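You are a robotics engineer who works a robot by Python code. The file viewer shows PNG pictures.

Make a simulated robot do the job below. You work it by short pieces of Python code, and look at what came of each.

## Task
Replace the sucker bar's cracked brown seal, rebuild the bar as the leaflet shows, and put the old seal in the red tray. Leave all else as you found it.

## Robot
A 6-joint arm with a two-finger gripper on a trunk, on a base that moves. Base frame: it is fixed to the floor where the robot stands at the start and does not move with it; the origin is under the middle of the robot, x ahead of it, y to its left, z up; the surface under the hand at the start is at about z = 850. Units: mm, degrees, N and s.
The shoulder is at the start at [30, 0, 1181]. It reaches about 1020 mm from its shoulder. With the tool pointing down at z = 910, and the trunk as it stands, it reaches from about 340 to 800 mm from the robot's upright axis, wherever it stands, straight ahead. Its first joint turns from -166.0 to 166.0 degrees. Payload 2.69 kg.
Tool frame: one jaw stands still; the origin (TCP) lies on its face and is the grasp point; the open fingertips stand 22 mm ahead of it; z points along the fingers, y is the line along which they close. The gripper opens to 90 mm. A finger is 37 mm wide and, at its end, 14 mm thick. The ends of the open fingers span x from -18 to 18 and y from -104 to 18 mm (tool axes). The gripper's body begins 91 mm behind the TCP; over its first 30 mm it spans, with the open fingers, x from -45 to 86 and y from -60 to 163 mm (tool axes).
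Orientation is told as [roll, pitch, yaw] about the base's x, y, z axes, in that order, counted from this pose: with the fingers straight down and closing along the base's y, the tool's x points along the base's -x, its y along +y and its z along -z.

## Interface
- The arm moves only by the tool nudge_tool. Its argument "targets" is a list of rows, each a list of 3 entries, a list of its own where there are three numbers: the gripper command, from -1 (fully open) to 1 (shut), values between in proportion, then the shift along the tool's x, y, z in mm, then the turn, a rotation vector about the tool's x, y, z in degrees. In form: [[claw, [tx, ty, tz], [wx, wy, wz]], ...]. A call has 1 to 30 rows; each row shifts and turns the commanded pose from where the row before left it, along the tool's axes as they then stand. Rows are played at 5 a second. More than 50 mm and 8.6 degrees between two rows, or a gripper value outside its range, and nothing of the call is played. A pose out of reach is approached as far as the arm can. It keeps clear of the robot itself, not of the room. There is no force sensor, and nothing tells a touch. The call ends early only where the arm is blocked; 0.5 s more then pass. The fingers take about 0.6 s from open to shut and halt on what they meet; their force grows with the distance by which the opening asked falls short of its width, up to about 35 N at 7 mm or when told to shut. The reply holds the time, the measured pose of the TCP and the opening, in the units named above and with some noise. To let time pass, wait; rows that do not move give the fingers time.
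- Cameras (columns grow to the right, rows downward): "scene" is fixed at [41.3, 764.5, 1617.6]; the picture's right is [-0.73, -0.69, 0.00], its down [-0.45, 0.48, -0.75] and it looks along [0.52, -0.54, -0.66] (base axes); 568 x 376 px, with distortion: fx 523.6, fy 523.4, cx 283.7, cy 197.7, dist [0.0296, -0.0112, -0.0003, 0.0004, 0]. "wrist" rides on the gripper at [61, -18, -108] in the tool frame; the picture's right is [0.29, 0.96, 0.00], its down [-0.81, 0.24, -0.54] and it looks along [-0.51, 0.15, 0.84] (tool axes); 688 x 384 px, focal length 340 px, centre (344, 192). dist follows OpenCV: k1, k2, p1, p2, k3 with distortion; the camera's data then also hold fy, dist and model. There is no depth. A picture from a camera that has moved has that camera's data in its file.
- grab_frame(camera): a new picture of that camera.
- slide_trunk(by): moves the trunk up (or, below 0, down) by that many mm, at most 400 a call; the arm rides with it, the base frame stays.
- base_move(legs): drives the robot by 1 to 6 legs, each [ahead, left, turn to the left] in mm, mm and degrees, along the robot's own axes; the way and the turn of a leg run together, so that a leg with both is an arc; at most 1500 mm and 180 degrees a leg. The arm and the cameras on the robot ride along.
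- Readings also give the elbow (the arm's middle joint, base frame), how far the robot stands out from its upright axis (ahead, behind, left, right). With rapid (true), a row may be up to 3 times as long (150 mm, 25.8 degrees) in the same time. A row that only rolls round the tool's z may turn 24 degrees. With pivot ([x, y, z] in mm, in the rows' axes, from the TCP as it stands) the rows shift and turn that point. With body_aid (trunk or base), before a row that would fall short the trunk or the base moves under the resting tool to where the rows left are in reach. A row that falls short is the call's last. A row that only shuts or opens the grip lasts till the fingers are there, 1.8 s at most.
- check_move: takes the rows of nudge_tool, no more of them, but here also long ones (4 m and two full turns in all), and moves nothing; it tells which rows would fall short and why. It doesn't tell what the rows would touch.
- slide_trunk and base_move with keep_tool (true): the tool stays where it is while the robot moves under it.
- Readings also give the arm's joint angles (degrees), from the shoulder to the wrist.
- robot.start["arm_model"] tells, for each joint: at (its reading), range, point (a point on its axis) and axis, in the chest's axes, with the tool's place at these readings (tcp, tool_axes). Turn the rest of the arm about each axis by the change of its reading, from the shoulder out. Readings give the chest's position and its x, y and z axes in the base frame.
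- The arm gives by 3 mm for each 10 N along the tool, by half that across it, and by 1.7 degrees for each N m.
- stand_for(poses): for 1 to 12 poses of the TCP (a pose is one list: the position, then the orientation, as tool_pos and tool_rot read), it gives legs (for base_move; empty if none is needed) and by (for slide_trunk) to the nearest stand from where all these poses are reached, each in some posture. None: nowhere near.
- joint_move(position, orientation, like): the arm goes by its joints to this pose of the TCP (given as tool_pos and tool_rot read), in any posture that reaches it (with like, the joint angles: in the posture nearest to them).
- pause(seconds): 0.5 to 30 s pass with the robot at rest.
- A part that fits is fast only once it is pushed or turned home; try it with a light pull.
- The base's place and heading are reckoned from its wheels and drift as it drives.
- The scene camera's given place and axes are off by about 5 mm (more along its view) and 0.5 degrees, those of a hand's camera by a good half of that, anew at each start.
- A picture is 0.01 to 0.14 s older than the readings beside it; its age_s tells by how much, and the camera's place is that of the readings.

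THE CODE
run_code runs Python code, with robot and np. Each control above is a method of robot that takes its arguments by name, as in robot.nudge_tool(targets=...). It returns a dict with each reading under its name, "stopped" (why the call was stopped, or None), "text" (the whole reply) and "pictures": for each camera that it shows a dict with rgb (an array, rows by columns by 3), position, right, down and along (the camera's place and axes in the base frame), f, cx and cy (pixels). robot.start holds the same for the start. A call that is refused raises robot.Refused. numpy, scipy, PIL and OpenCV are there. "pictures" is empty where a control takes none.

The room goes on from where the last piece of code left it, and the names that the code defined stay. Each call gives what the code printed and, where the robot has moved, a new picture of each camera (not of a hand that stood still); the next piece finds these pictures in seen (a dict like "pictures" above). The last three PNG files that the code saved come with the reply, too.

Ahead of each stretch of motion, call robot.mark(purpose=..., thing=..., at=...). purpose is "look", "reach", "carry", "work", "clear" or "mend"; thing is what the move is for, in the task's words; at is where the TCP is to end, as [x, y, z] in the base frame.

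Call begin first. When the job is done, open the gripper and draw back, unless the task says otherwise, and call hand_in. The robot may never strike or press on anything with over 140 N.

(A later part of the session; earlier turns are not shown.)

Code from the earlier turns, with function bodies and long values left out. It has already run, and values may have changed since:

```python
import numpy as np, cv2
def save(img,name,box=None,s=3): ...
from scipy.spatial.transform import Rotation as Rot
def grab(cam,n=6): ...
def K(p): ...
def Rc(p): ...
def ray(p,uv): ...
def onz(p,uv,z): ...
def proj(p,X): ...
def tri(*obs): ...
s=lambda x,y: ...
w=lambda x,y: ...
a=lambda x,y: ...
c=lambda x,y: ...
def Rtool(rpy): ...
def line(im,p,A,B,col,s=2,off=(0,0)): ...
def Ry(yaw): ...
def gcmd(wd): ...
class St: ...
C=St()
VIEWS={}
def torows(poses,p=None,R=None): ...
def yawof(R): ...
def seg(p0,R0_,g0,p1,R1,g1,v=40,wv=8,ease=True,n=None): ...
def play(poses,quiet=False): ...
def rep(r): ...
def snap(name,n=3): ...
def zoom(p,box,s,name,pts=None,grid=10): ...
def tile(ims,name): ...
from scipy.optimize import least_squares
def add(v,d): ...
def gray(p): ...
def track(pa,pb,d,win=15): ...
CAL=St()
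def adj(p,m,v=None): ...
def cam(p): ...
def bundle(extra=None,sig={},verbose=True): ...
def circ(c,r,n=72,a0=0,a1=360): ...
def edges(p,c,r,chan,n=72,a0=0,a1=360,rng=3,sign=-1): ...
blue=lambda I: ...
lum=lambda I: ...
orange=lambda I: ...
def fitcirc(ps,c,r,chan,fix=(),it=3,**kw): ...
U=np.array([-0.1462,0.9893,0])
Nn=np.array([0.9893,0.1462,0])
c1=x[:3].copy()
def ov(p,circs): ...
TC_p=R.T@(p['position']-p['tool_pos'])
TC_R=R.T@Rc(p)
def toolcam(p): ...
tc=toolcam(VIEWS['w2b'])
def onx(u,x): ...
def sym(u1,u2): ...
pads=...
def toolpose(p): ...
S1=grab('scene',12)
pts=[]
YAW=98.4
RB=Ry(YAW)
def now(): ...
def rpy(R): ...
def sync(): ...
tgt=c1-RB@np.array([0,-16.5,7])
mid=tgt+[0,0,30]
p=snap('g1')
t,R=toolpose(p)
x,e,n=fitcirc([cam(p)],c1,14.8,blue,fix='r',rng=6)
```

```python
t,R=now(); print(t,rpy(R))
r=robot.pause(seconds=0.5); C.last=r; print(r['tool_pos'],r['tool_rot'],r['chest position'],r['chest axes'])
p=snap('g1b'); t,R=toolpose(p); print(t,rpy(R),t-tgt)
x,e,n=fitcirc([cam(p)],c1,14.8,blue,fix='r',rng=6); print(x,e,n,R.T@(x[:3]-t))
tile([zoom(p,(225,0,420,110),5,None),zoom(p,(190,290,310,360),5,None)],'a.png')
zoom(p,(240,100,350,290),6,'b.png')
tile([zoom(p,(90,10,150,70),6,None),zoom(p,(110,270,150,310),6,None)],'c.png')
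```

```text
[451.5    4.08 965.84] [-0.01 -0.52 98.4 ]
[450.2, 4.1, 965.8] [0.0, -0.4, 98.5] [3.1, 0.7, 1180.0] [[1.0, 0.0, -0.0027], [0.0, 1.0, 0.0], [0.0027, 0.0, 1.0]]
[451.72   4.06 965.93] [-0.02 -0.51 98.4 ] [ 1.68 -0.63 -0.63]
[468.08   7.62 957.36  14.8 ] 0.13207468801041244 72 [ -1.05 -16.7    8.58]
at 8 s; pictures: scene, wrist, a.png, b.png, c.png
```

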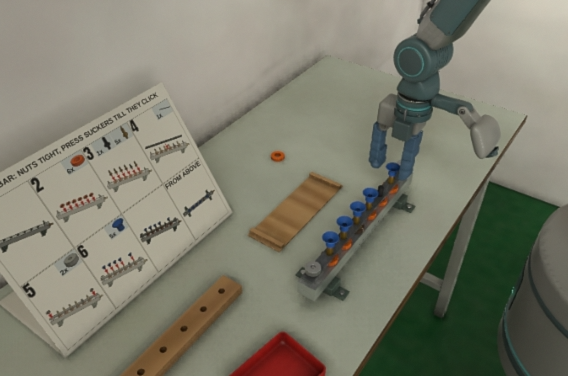

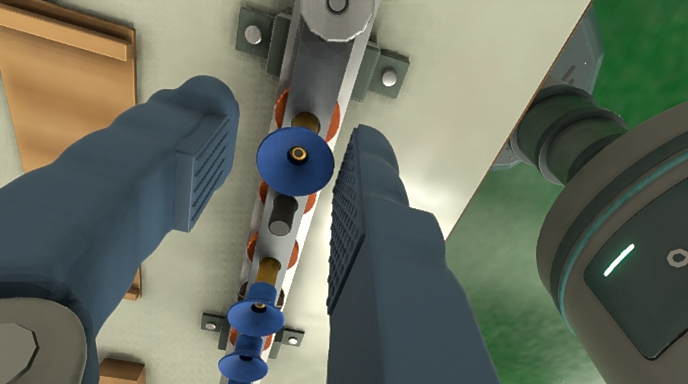

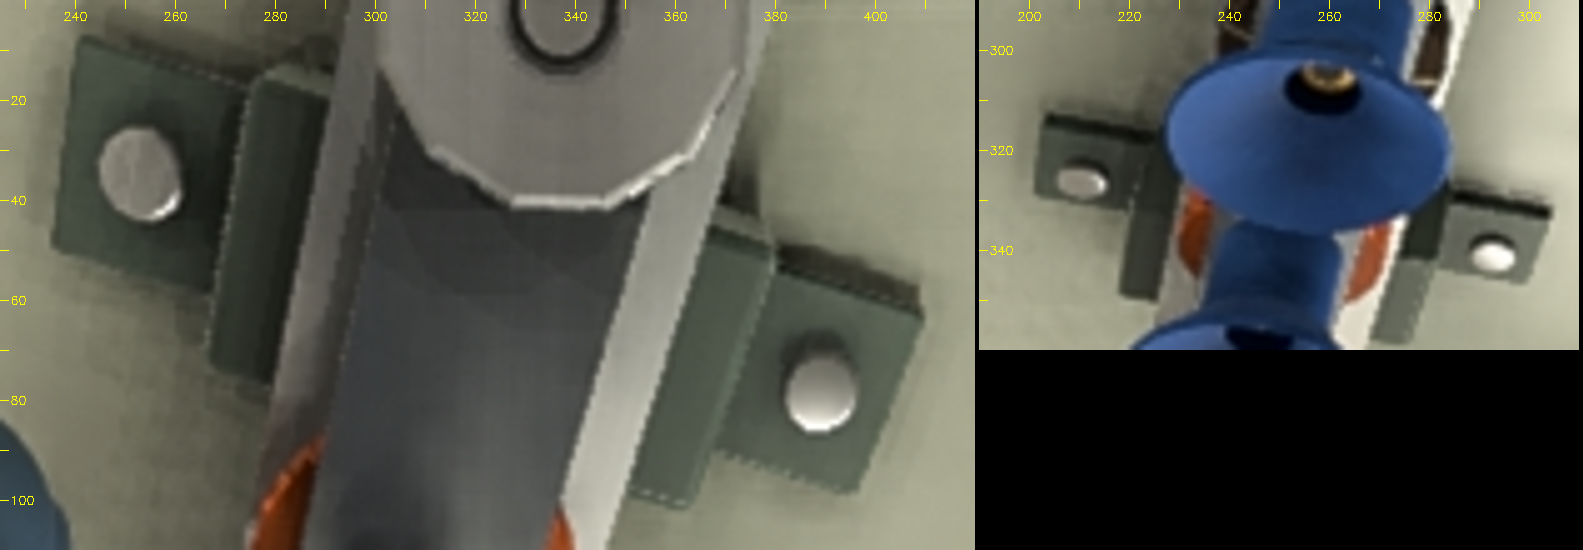

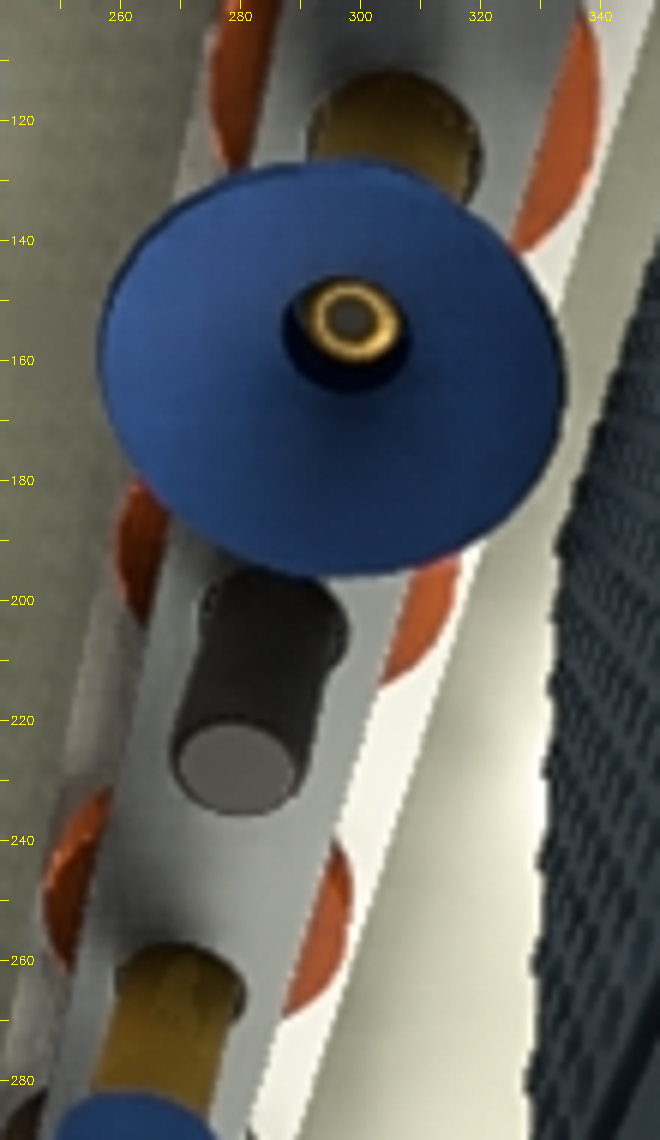

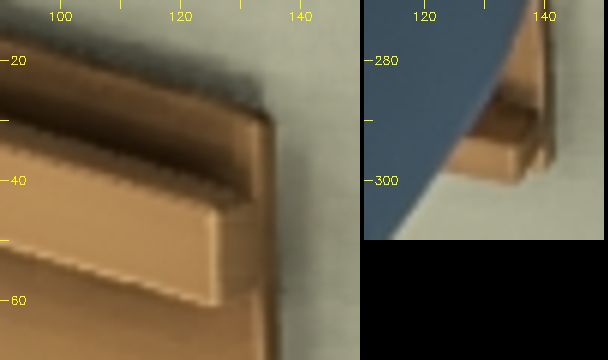

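```python
add('g1b',dict(A2=(225+140/5,174/5),A1=(225+822/5,390/5),pf1=(225+78/5,36/5),pf2=(225+51/5,245/5),pn1=(225+925/5,318/5),pn2=(225+858/5,494/5),studA=(225+562/5,10/5),
 B2=(190+(1081-979)/5,290+181/5),B1=(190+(1493-979)/5,290+256/5),st1=(240+351/6,100+319/6),plug=(240+238/6,100+768/6),r1=(90+219/6,10+209/6),r2=(90+219/6,10+306/6),r5=(110+(517-364)/6,270+148/6),r6=(110+(517-364)/6,270+184/6)))
X=bundle(sig={'w1':(0.8,0.2)})
for k in ['A1','A2','B1','B2','st1','plug','studA','r1','r2','r5','r6']: print(k,X[k])
keep={k:VIEWS[k] for k in ['w0','w1','w2b','g1b']}; m0,s0=CAL.m.copy(),CAL.s.copy()
for k,p in keep.items():
    q=dict(p); R=Rtool(p['tool_rot']); q['position']=p['tool_pos']+R@TC_p; q['right'],q['down'],q['along']=(R@TC_R).T; VIEWS[k]=q
X2=bundle(sig={'w1':(0.8,0.2)})
for k in ['A1','A2','B1','B2','st1','plug','studA','r1','r2','r5','r6']: print(k,X2[k])
VIEWS.update(keep); CAL.m,CAL.s=m0,s0
```

```text
mount [ 1.29  0.91  0.16  0.25  0.05 -0.05] sd [0.61 1.41 2.07 0.11 0.16 0.21]
scene [-3.62 -0.4   3.31 -0.04 -0.42  0.14]
g1b [-0.64  0.23 -0.1   0.01  0.04  0.03]
w0 [ 0.04  0.07  0.09  0.04 -0.01  0.04]
w1 [ 0.02 -0.7   0.63 -0.15 -0.01  0.11]
w2b [ 0.51 -0.14 -0.12 -0.01 -0.07 -0.1 ]
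S rms 0.18 {}
g1b rms 0.15 {}
w0 rms 0.22 {}
w1 rms 0.18 {}
w2b rms 0.13 {}
A1 [428.1  -17.43 856.24]
A2 [511.99  -5.23 857.11]
B1 [386.54 262.1  856.17]
B2 [470.8  273.73 856.76]
st1 [467.18   8.81 947.79]
plug [459.99  56.25 938.9 ]
studA [475.36 -46.13 931.69]
r1 [577.58  31.68 858.18]
r2 [574.51  39.31 862.41]
r5 [543.28 247.26 863.7 ]
r6 [542.54 258.33 862.04]
mount [ 0.72  0.5  -0.24  0.16  0.12 -0.03] sd [0.6  1.39 2.06 0.11 0.16 0.21]
scene [-2.8  -0.13  3.63 -0.   -0.42  0.03]
g1b [-0.13  0.17 -0.02  0.05 -0.   -0.04]
w0 [ 0.04 -0.01  0.14  0.03  0.    0.12]
w1 [-0.38 -0.15  0.74 -0.07  0.04  0.01]
w2b [ 0.16 -0.12 -0.29 -0.04 -0.02 -0.06]
S rms 0.19 {}
g1b rms 0.15 {}
w0 rms 0.23 {}
w1 rms 0.19 {}
w2b rms 0.12 {}
A1 [427.95 -17.77 857.65]
A2 [511.27  -5.73 859.06]
B1 [386.05 261.32 856.82]
B2 [470.16 272.98 857.29]
st1 [466.95   8.21 948.95]
plug [459.74  55.62 939.69]
studA [475.08 -46.27 932.77]
r1 [576.22  30.87 860.2 ]
r2 [573.19  38.46 864.35]
r5 [542.49 246.44 864.24]
r6 [541.76 257.54 862.53]
at 8 s; pictures: none, as the robot has not moved
```

```python
import time
def fromtool(p):
    q=dict(p); R=Rtool(p['tool_rot']); q['given']=(np.array(p['position']),Rc(p)); q['position']=p['tool_pos']+R@TC_p; q['right'],q['down'],q['along']=(R@TC_R).T; return q
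for k in ['w0','w1','w2b','g1b']: VIEWS[k]=fromtool(VIEWS[k])
X=bundle(sig={'w1':(0.8,0.2)},verbose=False)
def snap(name,n=3):
    p=grab('wrist',n); p['tool_pos']=np.array(C.last['tool_pos']); p['tool_rot']=np.array(C.last['tool_rot']); p['w']=C.last['gripper_width']; p['cmd']=(C.p.copy(),C.R.copy()); p=fromtool(p); VIEWS[name]=p; return p
def meas(): return np.array(C.last['tool_pos'],float),Rtool(C.last['tool_rot'])
def sync(): C.p,C.R=meas()
p=VIEWS['g1b']; t,R=meas()
print(fitcirc([cam('w0'),cam('w2b'),cam(p)],(467,8,958.5),14.8,blue,rng=4))
x,e,n=fitcirc([cam(p)],c1,14.8,blue,fix='r',rng=6); print(x,e,n,R.T@(x[:3]-t))
sync()
tgt=x[:3]-RB@np.array([0,-15.5,7]); print(tgt)
play([(tgt,RB,gcmd(36)),(tgt,RB,gcmd(20))])
p=snap('g1c'); t,R=meas(); print(toolpose(dict(p,position=p['given'][0]))[0])
x,e,n=fitcirc([cam(p)],x[:3],14.8,blue,fix='r',rng=6); print(x,e,n,R.T@(x[:3]-t))
zoom(cam(p),(180,60,420,260),5,'a.png',ov(cam(p),[(x[:3],x[3])]));
```

```text
(array([467.2 ,   8.47, 957.46,  14.87]), 0.22033836515776706, 209)
[467.16   8.46 957.29  14.8 ] 0.1310586568392953 72 [ -1.75 -17.42   8.52]
[451.83   6.2  964.29]
t 8.9 cmd [451.83   6.2  964.29] 98.4 | meas [451.3, 5.7, 965.5] [0.1, 0.0, 98.5] d [-0.53 -0.5   1.21] w 27.9
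[452.24   5.94 964.21]
[464.67   8.5  957.7   14.8 ] 0.2506345337182001 69 [ -0.79 -13.65   7.78]
at 9 s; pictures: scene, wrist, a.png
```

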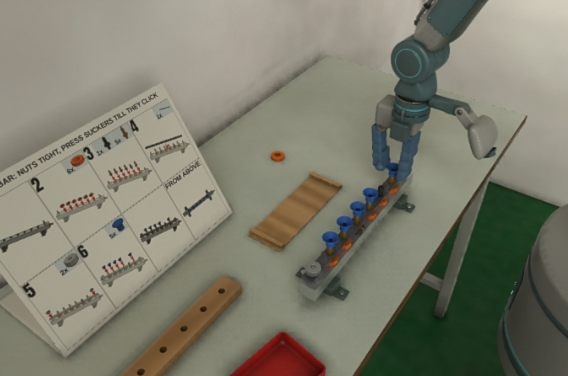

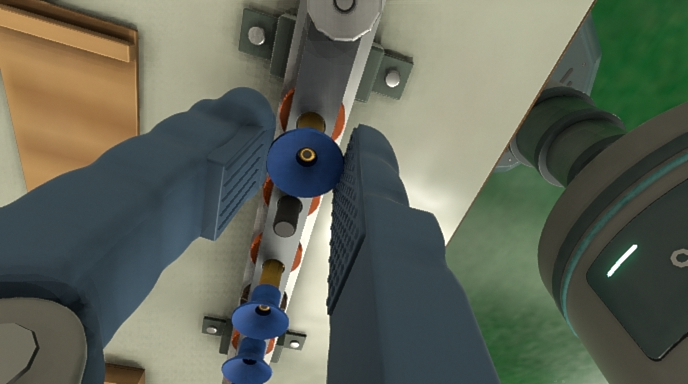

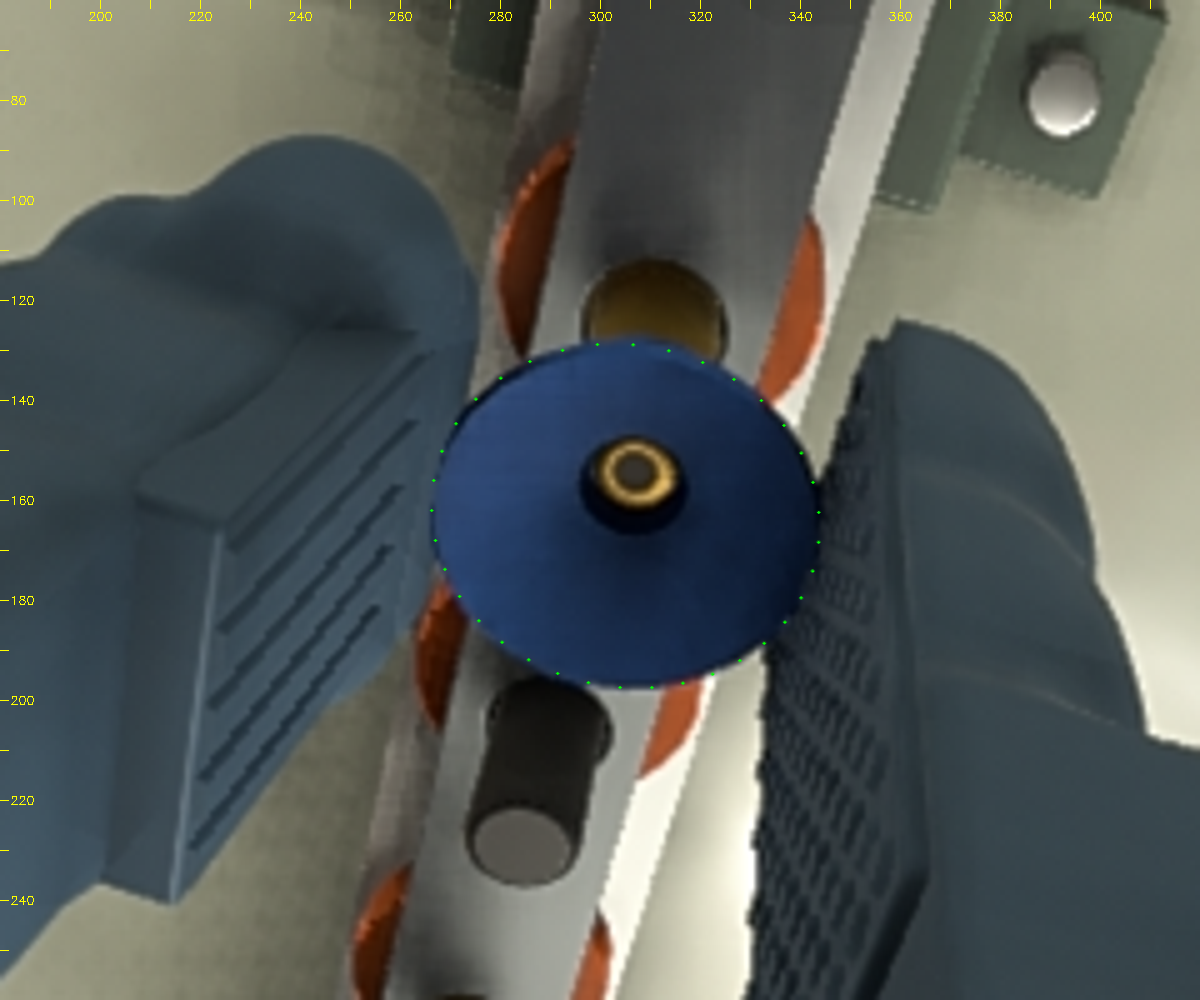

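```python
P1=np.array([467.1,8.4,0]); 
def port(i,z=0,n=0): return P1+U*48*(i-1)+Nn*n+np.array([0,0,z])
for v in ['w2b','g1b','w0']:
    p=cam(v)
    x,e,n=fitcirc([p],port(3,957.3),14.85,blue,fix='r',rng=3) if v!='w0' else (x,0,0)
    print(v,'rim3',x,e,n)
    a0,a1=(200,350) if v!='w0' else (170,320)
    print(' neck',fitcirc([p],(*x[:2],938.5),7.7,blue,fix='xy',a0=a0,a1=a1,n=30,rng=3))
p=cam('g1b')
top=onz(p,(410,63.6),X['pn1'][2]); print('plate top',top,X['pn1'],X['pn2'],X['pf1'],X['pf2'])
for dz in (3,4,5,6): print(dz,proj(p,top-[0,0,dz]))
sync()
for i in (-55/48+1,1,6,6+55/48):
    q=port(i,876,-90-14); print(q,robot.check_move(targets=torows([(q,RB,0)]))['text'])
```

```text
w2b rim3 [452.4  103.79 958.58  14.85] 0.1012890970276139 70
 neck (array([452.4 , 103.79, 939.76,   7.6 ]), 0.07415267890890265, 30)
g1b rim3 [453.09 101.5  959.37  14.85] 0.161720635869111 71
 neck (array([453.09, 101.5 , 941.05,   7.66]), 0.049705004652317086, 30)
w0 rim3 [453.09 101.5  959.37  14.85] 0 0
 neck (array([453.09, 101.5 , 940.71,   7.36]), 0.18679180511193794, 30)
plate top [419.94 -30.7  853.78] [419.94 -30.46 853.78] [416.49  -7.6  854.04] [522.53 -15.74 855.36] [519.27   7.33 855.13]
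3 [[409.22  62.54]]
4 [[408.96  62.19]]
5 [[408.7   61.85]]
6 [[408.45  61.51]]
[372.25 -61.22 876.  ] every row is in reach
[364.21  -6.8  876.  ] every row is in reach
[329.12 230.63 876.  ] every row is in reach
[321.08 285.04 876.  ] every row is in reach
at 9 s; pictures: scene, wrist
```

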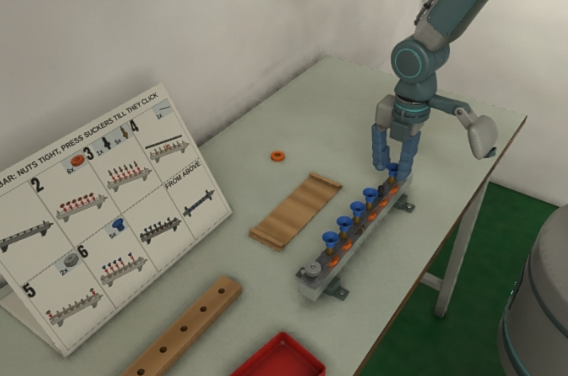

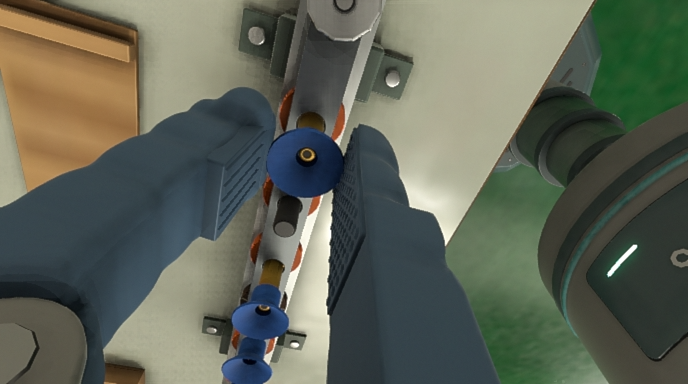

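```python
Z=np.array([0,0,1.])
def path(pts,g,R=None,v=40):
    out=[];p0,R0_,g0=C.p,C.R,C.g
    for i,q in enumerate(pts):
        R1=RB if R is None else R
        vv=v[i] if isinstance(v,(list,tuple)) else v
        gg=g[i] if isinstance(g,(list,tuple)) else g
        out+=seg(p0,R0_,g0,np.array(q,float),R1,gg,v=vv,ease=False); p0,R0_,g0=np.array(q,float),R1,gg
    return out
sync(); base=C.p+Nn*1.5
robot.mark(purpose='work',thing='sucker 1: pull it off its stem',at=(base+26*Z).tolist())
play(path([base+Z*2,base+Z*14,base+Z*26],gcmd(20),v=[4,4,6]))
p=snap('l1'); t,R=meas()
x,e,n=fitcirc([cam(p)],t+R@np.array([-0.8,-13.7,8]),14.85,blue,fix='r',rng=6); print(x,e,n,R.T@(x[:3]-t))
zoom(cam(p),(180,60,420,260),5,'a.png',ov(cam(p),[(x[:3],x[3])]));
zoom(cam(grab('scene')),(355,120,435,215),10,'b.png');
```

```text
t 10.4 cmd [452.78   5.92 991.5 ] 98.4 | meas [452.6, 7.4, 991.7] [0.0, 0.0, 98.4] d [-0.18  1.48  0.2 ] w 27.9
[465.92  10.32 983.67  14.85] 0.21039023657949674 70 [ -0.94 -13.61   8.03]
at 10 s; pictures: scene, wrist, a.png, b.png
```

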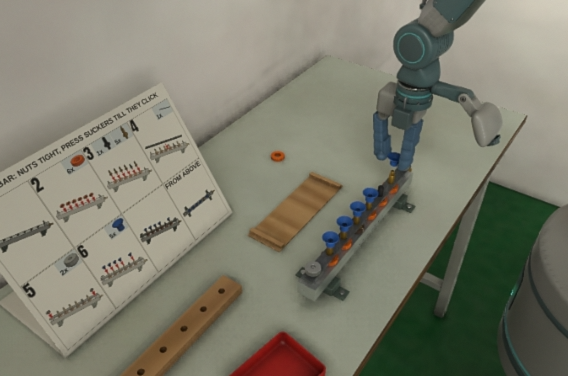

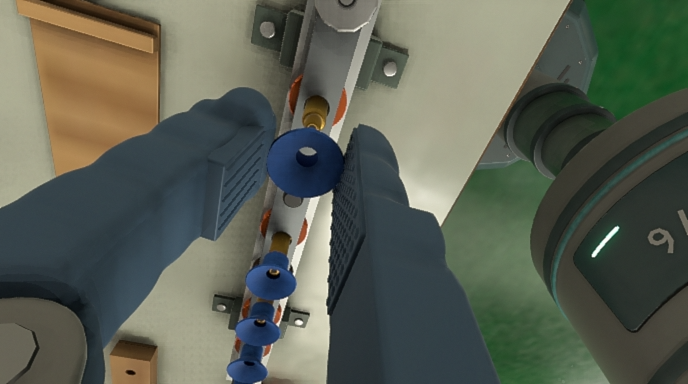

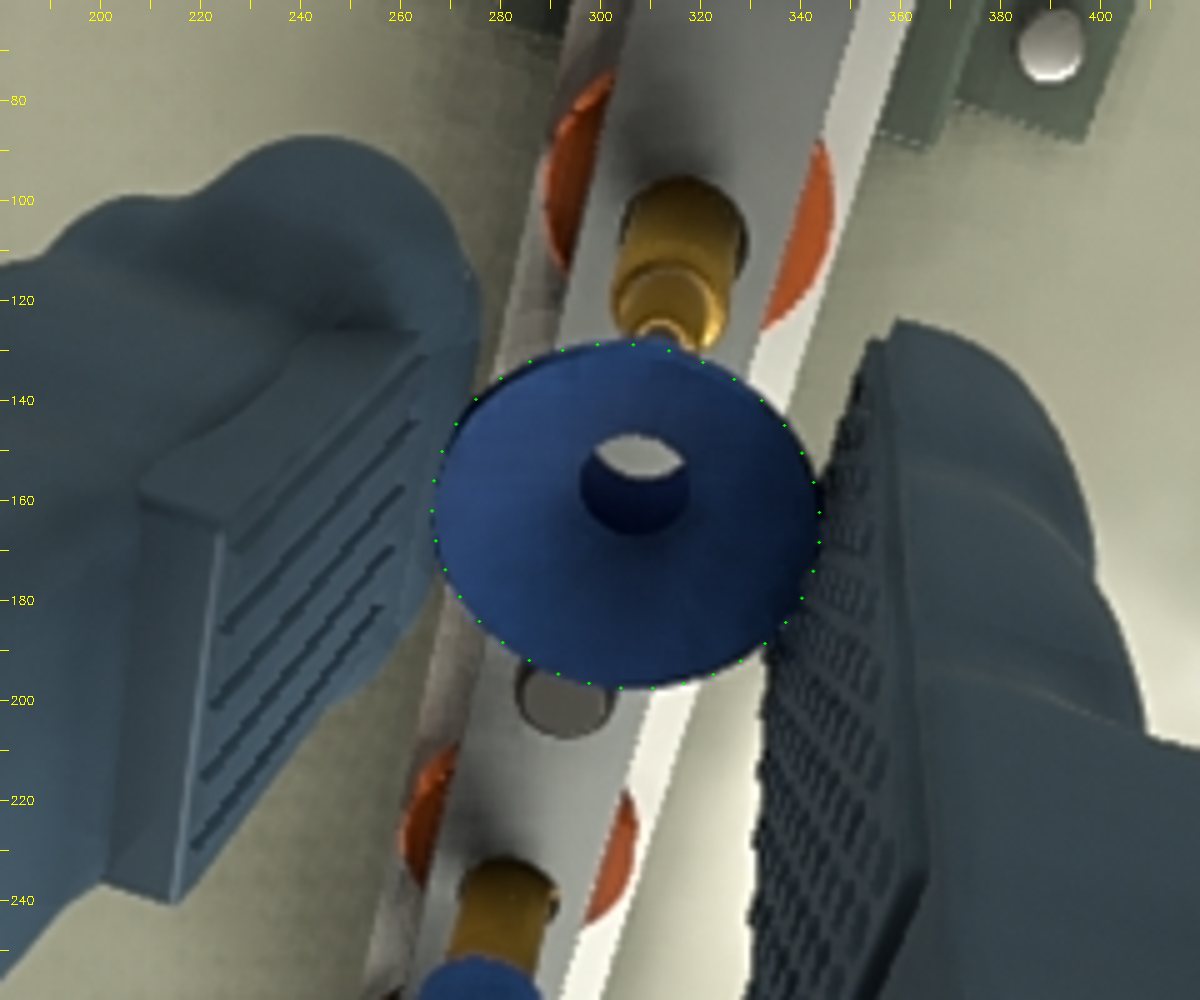

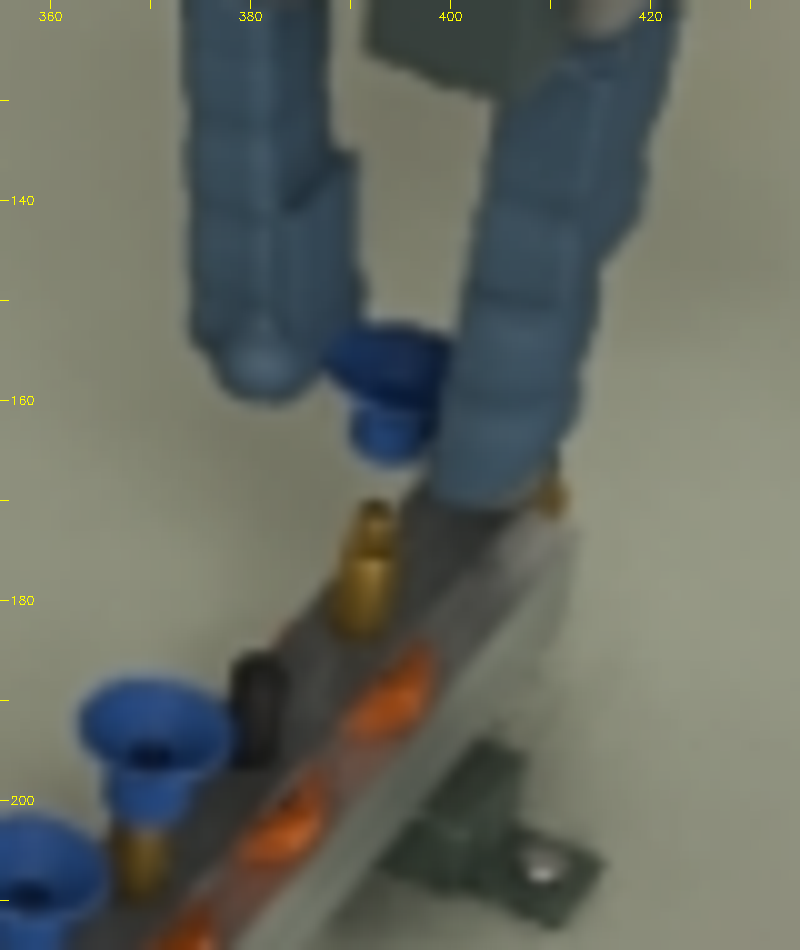

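```python
from scipy.spatial.transform import Slerp
def flow(pts,g=None,R1=None,vmax=38,acc=14,vend=4,rad=30,gs=(0,1),rs=(0,1),wmax=8.3):
    "one flowing path from the commanded pose through pts, corners rounded"
    P=[C.p.copy()]+[np.array(q,float) for q in pts]; Q=[P[0]]
    for i in range(1,len(P)-1):
        a_,b_,c_=P[i-1],P[i],P[i+1]; la,lb=np.linalg.norm(b_-a_),np.linalg.norm(c_-b_)
        ri=rad[i-1] if isinstance(rad,(list,tuple)) else rad
        d1=min(ri,la*(0.5 if i>1 else 0.9)); d2=min(ri,lb*(0.5 if i<len(P)-2 else 0.9))
        s0=b_+(a_-b_)*d1/la; s1=b_+(c_-b_)*d2/lb
        Q+=[(1-t)**2*s0+2*t*(1-t)*b_+t*t*s1 for t in np.linspace(0,1,15)]
    Q.append(P[-1]); Q=np.array(Q); S=np.r_[0,np.cumsum(np.linalg.norm(np.diff(Q,axis=0),axis=1))]; L=S[-1]
    R1=RB if R1 is None else R1; g=C.g if g is None else g
    rv=Rot.from_matrix(C.R.T@R1).as_rotvec(degrees=True); ang=np.linalg.norm(rv)
    ss=np.linspace(0,L,600); v=np.minimum(vmax,np.minimum(np.sqrt(5**2+2*acc*ss),np.sqrt(vend**2+2*acc*0.7*(L-ss))))
    if ang>1:
        m=(ss>=rs[0]*L-vmax)&(ss<=rs[1]*L+vmax); v[m]=np.minimum(v[m],wmax*L*(rs[1]-rs[0])/ang)
    T=np.r_[0,np.cumsum(np.diff(ss)/(0.5*(v[1:]+v[:-1])))]; n=max(1,int(np.ceil(T[-1]))); out=[]
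    for k in range(1,n+1):
        s_=np.interp(T[-1]*k/n,T,ss); q=np.array([np.interp(s_,S,Q[:,j]) for j in range(3)]); f=s_/L
        fg=np.clip((f-gs[0])/(gs[1]-gs[0]),0,1); fr=np.clip((f-rs[0])/(rs[1]-rs[0]),0,1)
        out.append((q,C.R@Rot.from_rotvec(rv*fr,degrees=True).as_matrix(),C.g+(g-C.g)*fg))
    return out
HS=np.array([-0.9,-13.6,8.0]); ZT=850.3; SH=18.7
PARK={i:port(i,ZT+SH,-90) for i in (1,3,4,5,6)}
tgt=PARK[1]-RB@HS
robot.mark(purpose='carry',thing='sucker 1 to the table',at=tgt.tolist())
sync()
ps=flow([[tgt[0],tgt[1],C.p[2]-8],tgt+Z*6],rad=45); print(len(ps))
play(ps)
p=snap('pk1'); t,R=meas()
x,e,n=fitcirc([cam(p)],t+R@HS,14.85,blue,fix='r',rng=6); print(x,e,n,R.T@(x[:3]-t))
zoom(cam(grab('scene')),(385,160,485,270),8,'b.png');
```

```text
8
t 12.4 cmd [364.74  -7.64 883.  ] 98.4 | meas [365.3, -9.1, 882.1] [0.0, 0.0, 98.5] d [ 0.56 -1.46 -0.9 ] w 27.9
[378.63  -6.69 874.72  14.85] 0.1572950987356494 70 [ -0.41 -13.54   7.38]
at 12 s; pictures: scene, wrist, b.png
```

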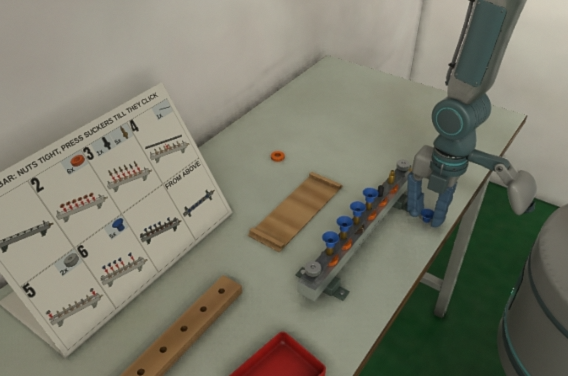

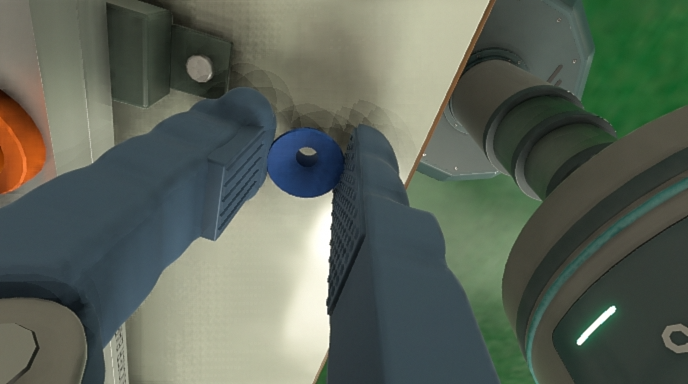

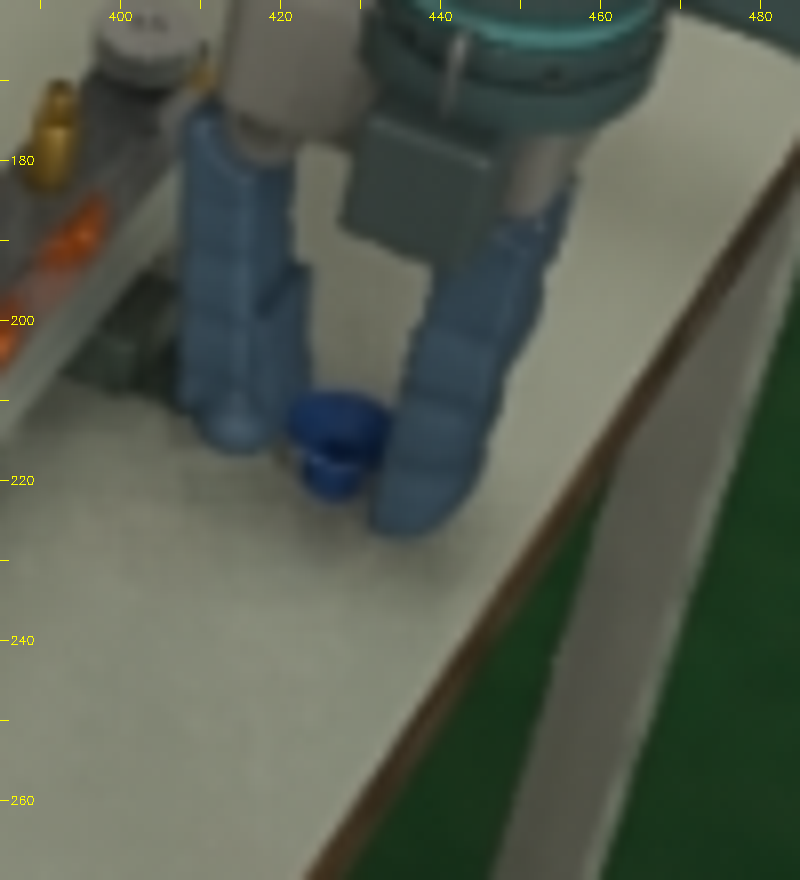

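```python
sync(); C.p=C.p+[-0.1,0.5,0.1]; C.R=RB.copy()
q=C.p.copy(); q[2]=876.0
play(path([q],gcmd(20),v=2.2))
t,R=meas(); SET={1:t+R@np.array([-0.5,-13.6,7.6])}
robot.mark(purpose='clear',thing='sucker 1',at=(q-Nn*2.5+Z*25).tolist())
play([(q,RB,gcmd(40)),(q-Nn*2.5,RB,gcmd(40))])
p=snap('rel1'); t,R=meas()
x,e,n=fitcirc([cam(p)],SET[1],14.85,blue,fix='r',rng=6); print(x,e,n,R.T@(x[:3]-t)); SET[1]=x[:3]
```

```text
t 13.4 cmd [365.2  -8.6 876. ] 98.4 | meas [365.4, -9.0, 877.7] [-0.2, 0.0, 98.5] d [ 0.2 -0.4  1.7] w 27.9
t 14.9 cmd [362.73  -8.97 876.  ] 98.4 | meas [362.7, -9.6, 875.6] [-0.1, 0.0, 98.5] d [-0.03 -0.63 -0.4 ] w 39.7
[379.41  -7.09 869.47  14.85] 0.07436239275868317 72 [ -0.01 -16.89   6.16]
at 15 s; pictures: scene, wrist
```

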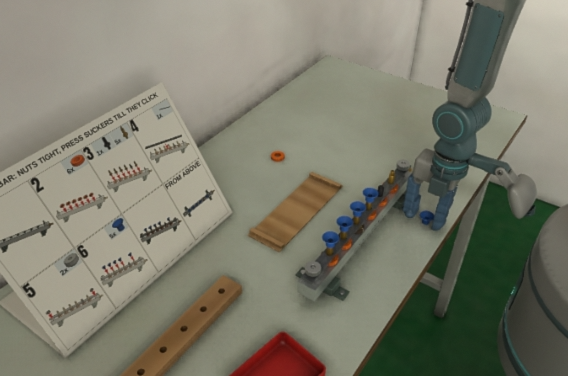

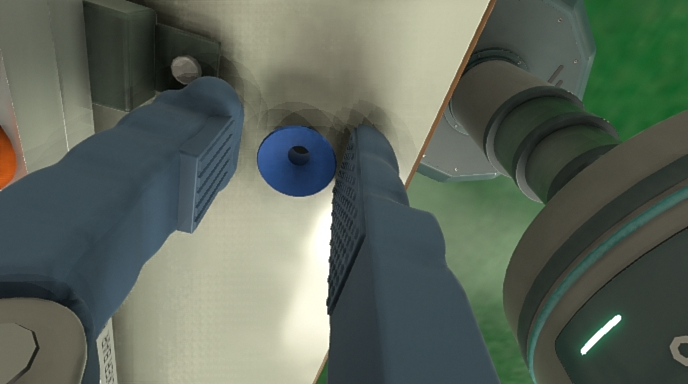

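```python
def soft(gain=0.4):
    t,R=meas(); C.p=C.p+gain*(t-C.p)
def seesucker(name,guess,rng=6):
    p=snap(name); t,R=meas()
    x,e,n=fitcirc([cam(p)],guess,14.85,blue,fix='r',rng=rng); h=R.T@(x[:3]-t)
    print(name,'rim',x[:3],'err',round(e,2),n,'in tool',h)
    assert e<0.45 and n>55
    return x[:3],h
RIM={1:np.array([467.16,8.46,957.4])}; GRIP={}
def pull_sucker(i):
    c=port(i,957.5); tgt=c-RB@np.array([0,-17.2,7.3])
    robot.mark(purpose='reach',thing=f'sucker {i}',at=tgt.tolist())
    up=C.p+Z*40; top=990
    play(flow([up,[up[0]+0.45*(tgt[0]-up[0]),up[1]+0.75*(tgt[1]-up[1]),top],[tgt[0],tgt[1],top],tgt],g=gcmd(41),rad=[25,40,15]))
    c,h=seesucker(f's{i}a',c); RIM[i]=c
    d=RB@(h-np.array([0,-14.2,7.3])); assert np.abs(d).max()<6
    q=C.p+d
    play([(q,RB,gcmd(36)),(q,RB,gcmd(20))]); GRIP[i]=(C.p.copy(),meas()[0])
    assert 26<C.last['gripper_width']<30
    robot.mark(purpose='work',thing=f'sucker {i}: pull it off its stem',at=(q+26*Z).tolist())
    play(path([q+Z*14,q+Z*26],gcmd(20),v=[4.7,6]))
    t,R=meas(); c,h=seesucker(f's{i}b',t+R@HS); return h
h=pull_sucker(3)
```

```text
t 17.0 cmd [436.05 100.86 964.8 ] 98.4 | meas [436.4, 101.6, 964.4] [-0.2, 0.2, 98.3] d [ 0.35  0.74 -0.4 ] w 40.1
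s3a rim [453.01 102.29 957.77] err 0.14 72 in tool [  1.69 -16.51   6.7 ]
t 18.7 cmd [438.58  99.52 965.4 ] 98.4 | meas [438.7, 100.8, 964.7] [0.1, 0.2, 98.3] d [ 0.12  1.28 -0.7 ] w 27.6
t 20.1 cmd [438.58  99.52 991.4 ] 98.4 | meas [437.8, 100.1, 990.9] [0.1, 0.2, 98.3] d [-0.78  0.58 -0.5 ] w 27.6
s3b rim [451.24 102.01 983.03] err 0.16 62 in tool [  0.02 -13.59   7.84]
at 20 s; pictures: scene, wrist
```

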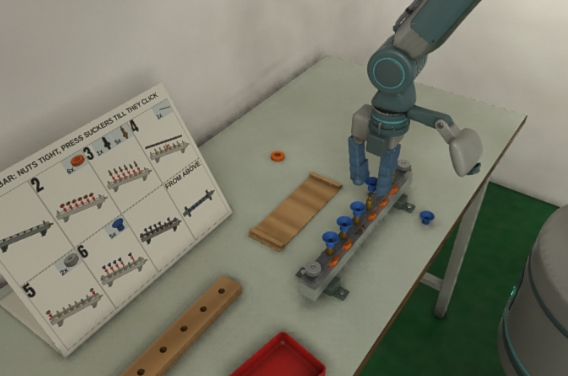

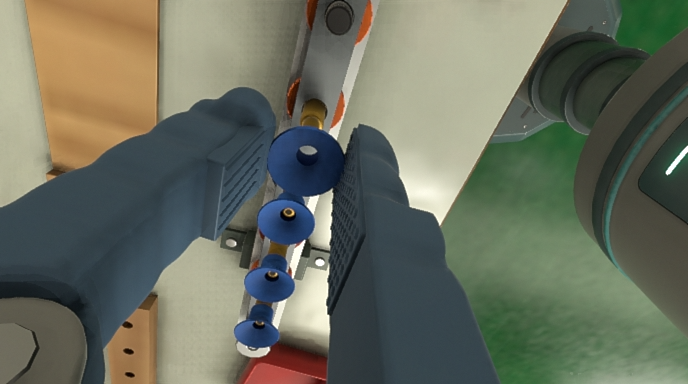

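```python
PITCH=47.5
def port(i,z=0,n=0): return P1+U*PITCH*(i-1)+Nn*n+np.array([0,0,z])
def park_sucker(i,h):
    c=port(i,869.0,-90); tgt=c-RB@h
    robot.mark(purpose='carry',thing=f'sucker {i} to the table',at=tgt.tolist())
    ps=flow([[tgt[0],tgt[1],C.p[2]-8],tgt+Z*3],rad=45,vend=3)+[(tgt+Z*1,RB,C.g),(tgt,RB,C.g)]
    play(ps); t,R=meas()
    assert abs((t+R@h)[2]-869.7)<2.0
    robot.mark(purpose='clear',thing=f'sucker {i}',at=(tgt-Nn*2.5+Z*25).tolist())
    play([(tgt,RB,gcmd(40)),(tgt-Nn*2.5,RB,gcmd(40))])
    c,h=seesucker(f's{i}c',c); SET[i]=c
park_sucker(3,h)
h=pull_sucker(4)
```

```text
t 22.4 cmd [350.73  87.26 876.84] 98.4 | meas [352.0, 87.0, 877.2] [0.0, 0.2, 98.3] d [ 1.27 -0.26  0.36] w 27.6
t 23.6 cmd [348.25  86.89 876.84] 98.4 | meas [349.0, 87.3, 876.0] [0.1, 0.2, 98.3] d [ 0.75  0.41 -0.84] w 39.5
s3c rim [366.35  89.54 869.9 ] err 0.07 72 in tool [  0.26 -17.5    6.07]
t 25.7 cmd [429.25 146.86 964.8 ] 98.4 | meas [430.6, 147.6, 965.5] [0.0, 0.3, 98.3] d [1.35 0.74 0.7 ] w 40.3
s4a rim [445.78 151.44 957.96] err 0.15 72 in tool [ -1.65 -15.57   7.53]
t 26.4 cmd [430.37 148.69 964.57] 98.4 | meas [430.6, 148.4, 965.2] [0.0, 0.6, 98.3] d [ 0.23 -0.29  0.63] w 27.8
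t 27.8 cmd [430.37 148.69 990.57] 98.4 | meas [429.6, 149.0, 989.0] [0.0, 0.4, 98.3] d [-0.77  0.31 -1.57] w 27.8
s4b rim [442.93 152.36 980.86] err 0.17 63 in tool [ -1.46 -13.68   8.13]
at 28 s; pictures: scene, wrist
```

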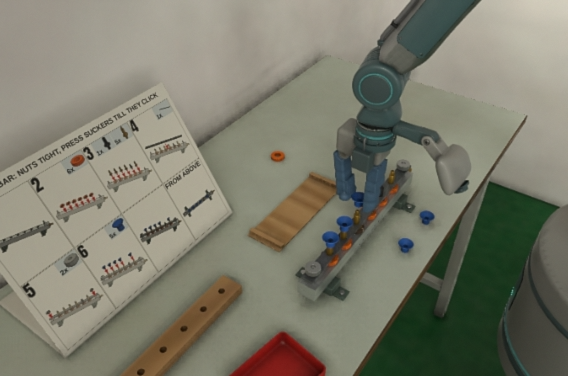

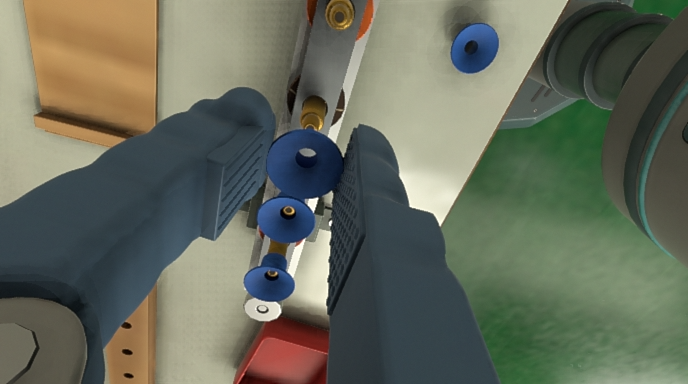

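```python
PITCH=48.0
park_sucker(4,h)
h=pull_sucker(5)
```

```text
t 29.9 cmd [343.69 134.26 877.13] 98.4 | meas [345.0, 134.5, 876.3] [0.0, 0.4, 98.4] d [ 1.31  0.24 -0.83] w 27.8
t 30.9 cmd [341.22 133.89 877.13] 98.4 | meas [342.3, 132.8, 876.4] [-0.3, 0.2, 98.5] d [ 1.08 -1.09 -0.73] w 39.5
s4c rim [357.83 136.18 869.02] err 0.1 72 in tool [ -1.07 -15.82   7.46]
t 33.2 cmd [422.01 195.83 964.8 ] 98.4 | meas [422.9, 196.3, 964.1] [-0.1, 0.1, 98.3] d [ 0.89  0.47 -0.7 ] w 41.1
s5a rim [439.21 197.43 957.7 ] err 0.14 72 in tool [  1.23 -16.29   6.43]
t 34.1 cmd [424.26 194.92 965.67] 98.4 | meas [424.7, 195.8, 965.2] [0.0, 0.1, 98.3] d [ 0.44  0.88 -0.47] w 27.4
t 35.5 cmd [424.26 194.92 991.67] 98.4 | meas [424.6, 195.3, 991.0] [0.1, 0.1, 98.4] d [ 0.34  0.38 -0.67] w 27.4
s5b rim [437.88 197.58 983.44] err 0.14 62 in tool [ -0.33 -13.48   7.54]
at 35 s; pictures: scene, wrist
```

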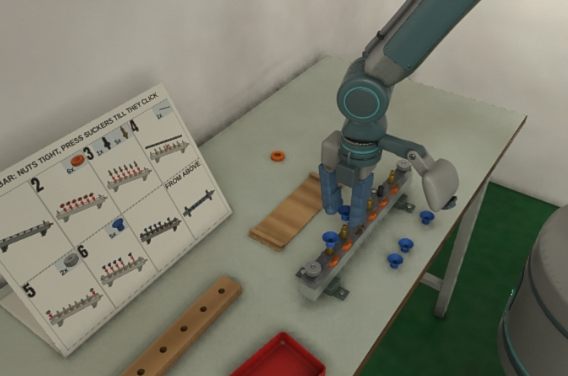

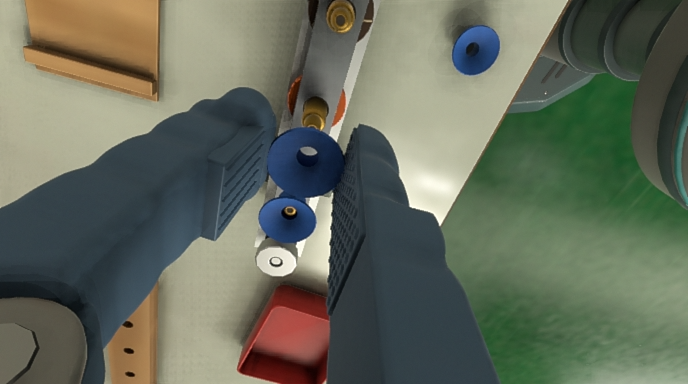

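```python
park_sucker(5,h)
h=pull_sucker(6)
park_sucker(6,h)
print(RIM,SET)
zoom(cam('s6a'),(200,100,400,384),4.5,'a.png'); zoom(cam('s6b'),(0,0,688,384),2,'b.png',grid=20);
```

```text
t 37.6 cmd [336.7  182.89 876.54] 98.4 | meas [338.1, 181.8, 875.8] [0.1, 0.1, 98.4] d [ 1.4  -1.09 -0.74] w 27.4
t 38.5 cmd [334.23 182.52 876.54] 98.4 | meas [336.2, 182.0, 875.8] [0.1, 0.2, 98.4] d [ 1.97 -0.52 -0.74] w 39.5
s5c rim [352.15 184.78 869.1 ] err 0.08 72 in tool [ -0.44 -16.2    6.67]
t 40.6 cmd [415.   243.32 964.8 ] 98.4 | meas [417.0, 243.7, 964.1] [0.0, 0.1, 98.3] d [ 2.    0.38 -0.7 ] w 40.4
s6a rim [432.62 245.46 957.11] err 0.16 72 in tool [  0.5  -15.71   6.99]
t 41.3 cmd [416.57 243.05 965.11] 98.4 | meas [416.8, 243.4, 964.9] [0.0, 0.2, 98.3] d [ 0.23  0.35 -0.21] w 27.8
t 42.8 cmd [416.57 243.05 991.11] 98.4 | meas [417.0, 244.9, 991.5] [0.0, 0.2, 98.3] d [0.43 1.85 0.39] w 27.8
s6b rim [430.48 246.94 983.42] err 0.11 68 in tool [ -0.1  -13.64   8.08]
t 45.1 cmd [329.5  230.59 877.08] 98.4 | meas [329.1, 230.9, 875.3] [0.0, 0.1, 98.3] d [-0.4   0.31 -1.78] w 27.8
Traceback (most recent call last):
  File "code26", line 4, in <module>
    park_sucker(6,h)
    ~~~~~~~~~~~^^^^^
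  File "code24", line 9, in park_sucker
    assert abs((t+R@h)[2]-869.7)<2.0
           ^^^^^^^^^^^^^^^^^^^^^^^^^
AssertionError
at 45 s; pictures: scene, wrist
```

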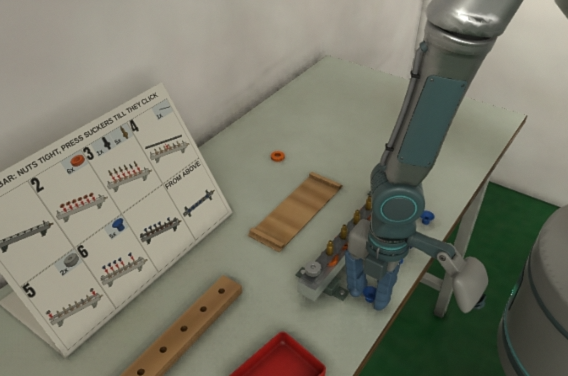

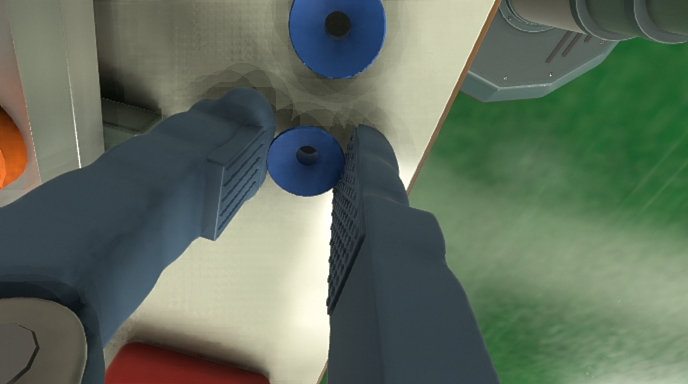

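```python
t,R=meas(); c,h=seesucker('s6x',t+R@HS)
tile([zoom(cam('s6b'),(255,115,355,210),6,None),zoom(cam('s6x'),(255,115,355,210),6,None)],'a.png')
zoom(cam(grab('scene')),(330,260,410,325),10,'b.png');
```

```text
s6x rim [342.73 232.42 868.16] err 0.17 72 in tool [  0.45 -13.71   7.14]
at 45 s; pictures: a.png, b.png
```

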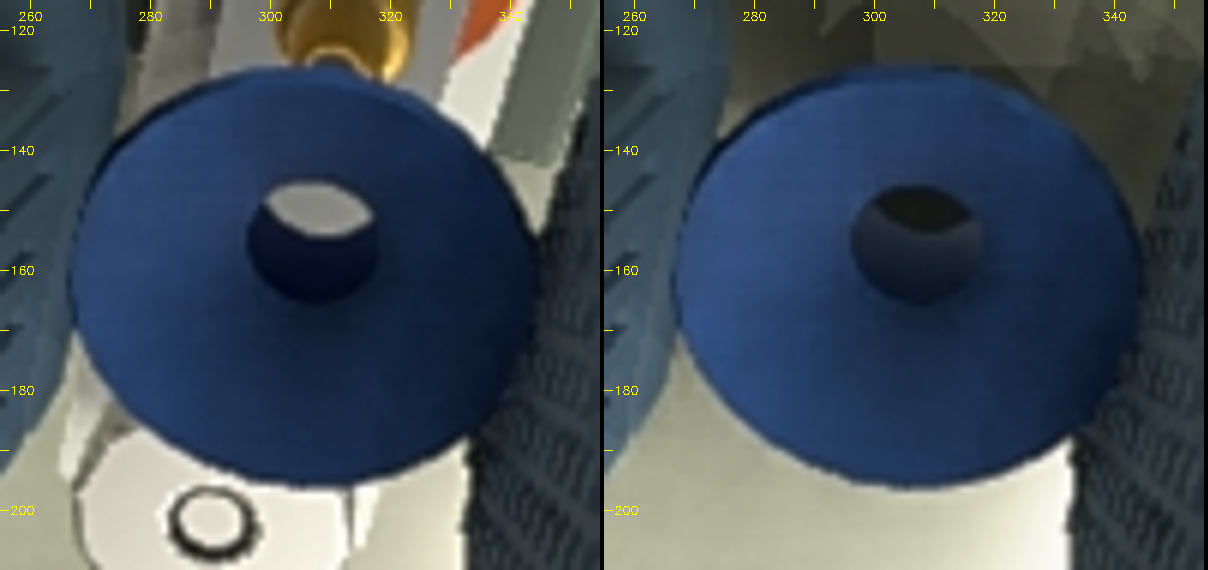

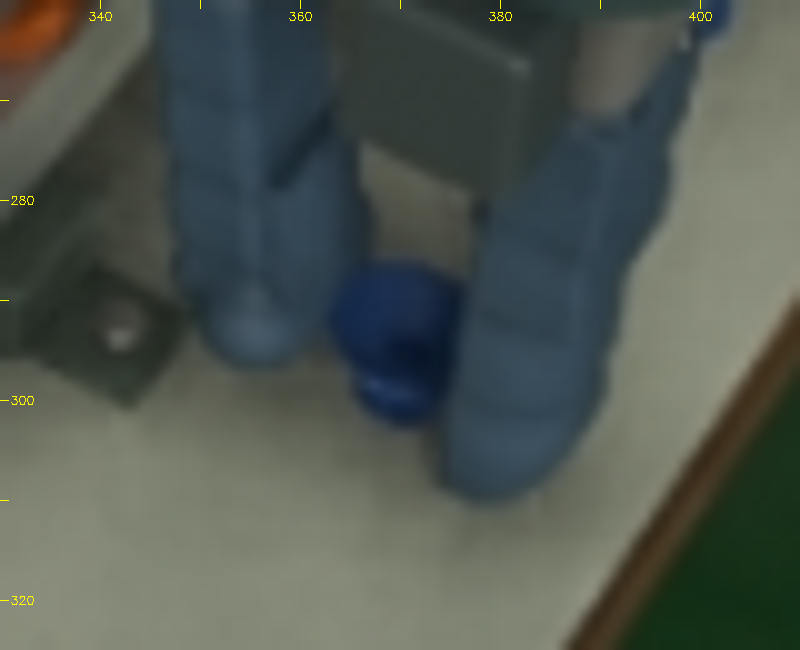

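```python
tgt=C.p.copy()
robot.mark(purpose='clear',thing='sucker 6',at=(tgt-Nn*2.5+Z*25).tolist())
play([(tgt,RB,gcmd(40)),(tgt-Nn*2.5,RB,gcmd(40))])
c,h=seesucker('s6c',c); SET[6]=c
tile([zoom(cam('s6a'),(230,190,330,300),6,None),zoom(cam('s5a'),(220,270,310,360),6,None)],'a.png')
tile([zoom(cam('s5b'),(235,225,325,295),7,None),zoom(cam('s6b'),(245,170,335,260),7,None)],'b.png')
zoom(cam('s6b'),(0,0,688,384),2,'c.png',grid=20);
```

```text
t 46.5 cmd [327.03 230.22 877.08] 98.4 | meas [329.1, 230.1, 875.3] [0.1, 0.2, 98.3] d [ 2.07 -0.12 -1.78] w 39.5
s6c rim [345.77 232.12 868.44] err 0.07 72 in tool [  0.38 -16.8    6.83]
at 46 s; pictures: scene, wrist, a.png, b.png, c.png
```

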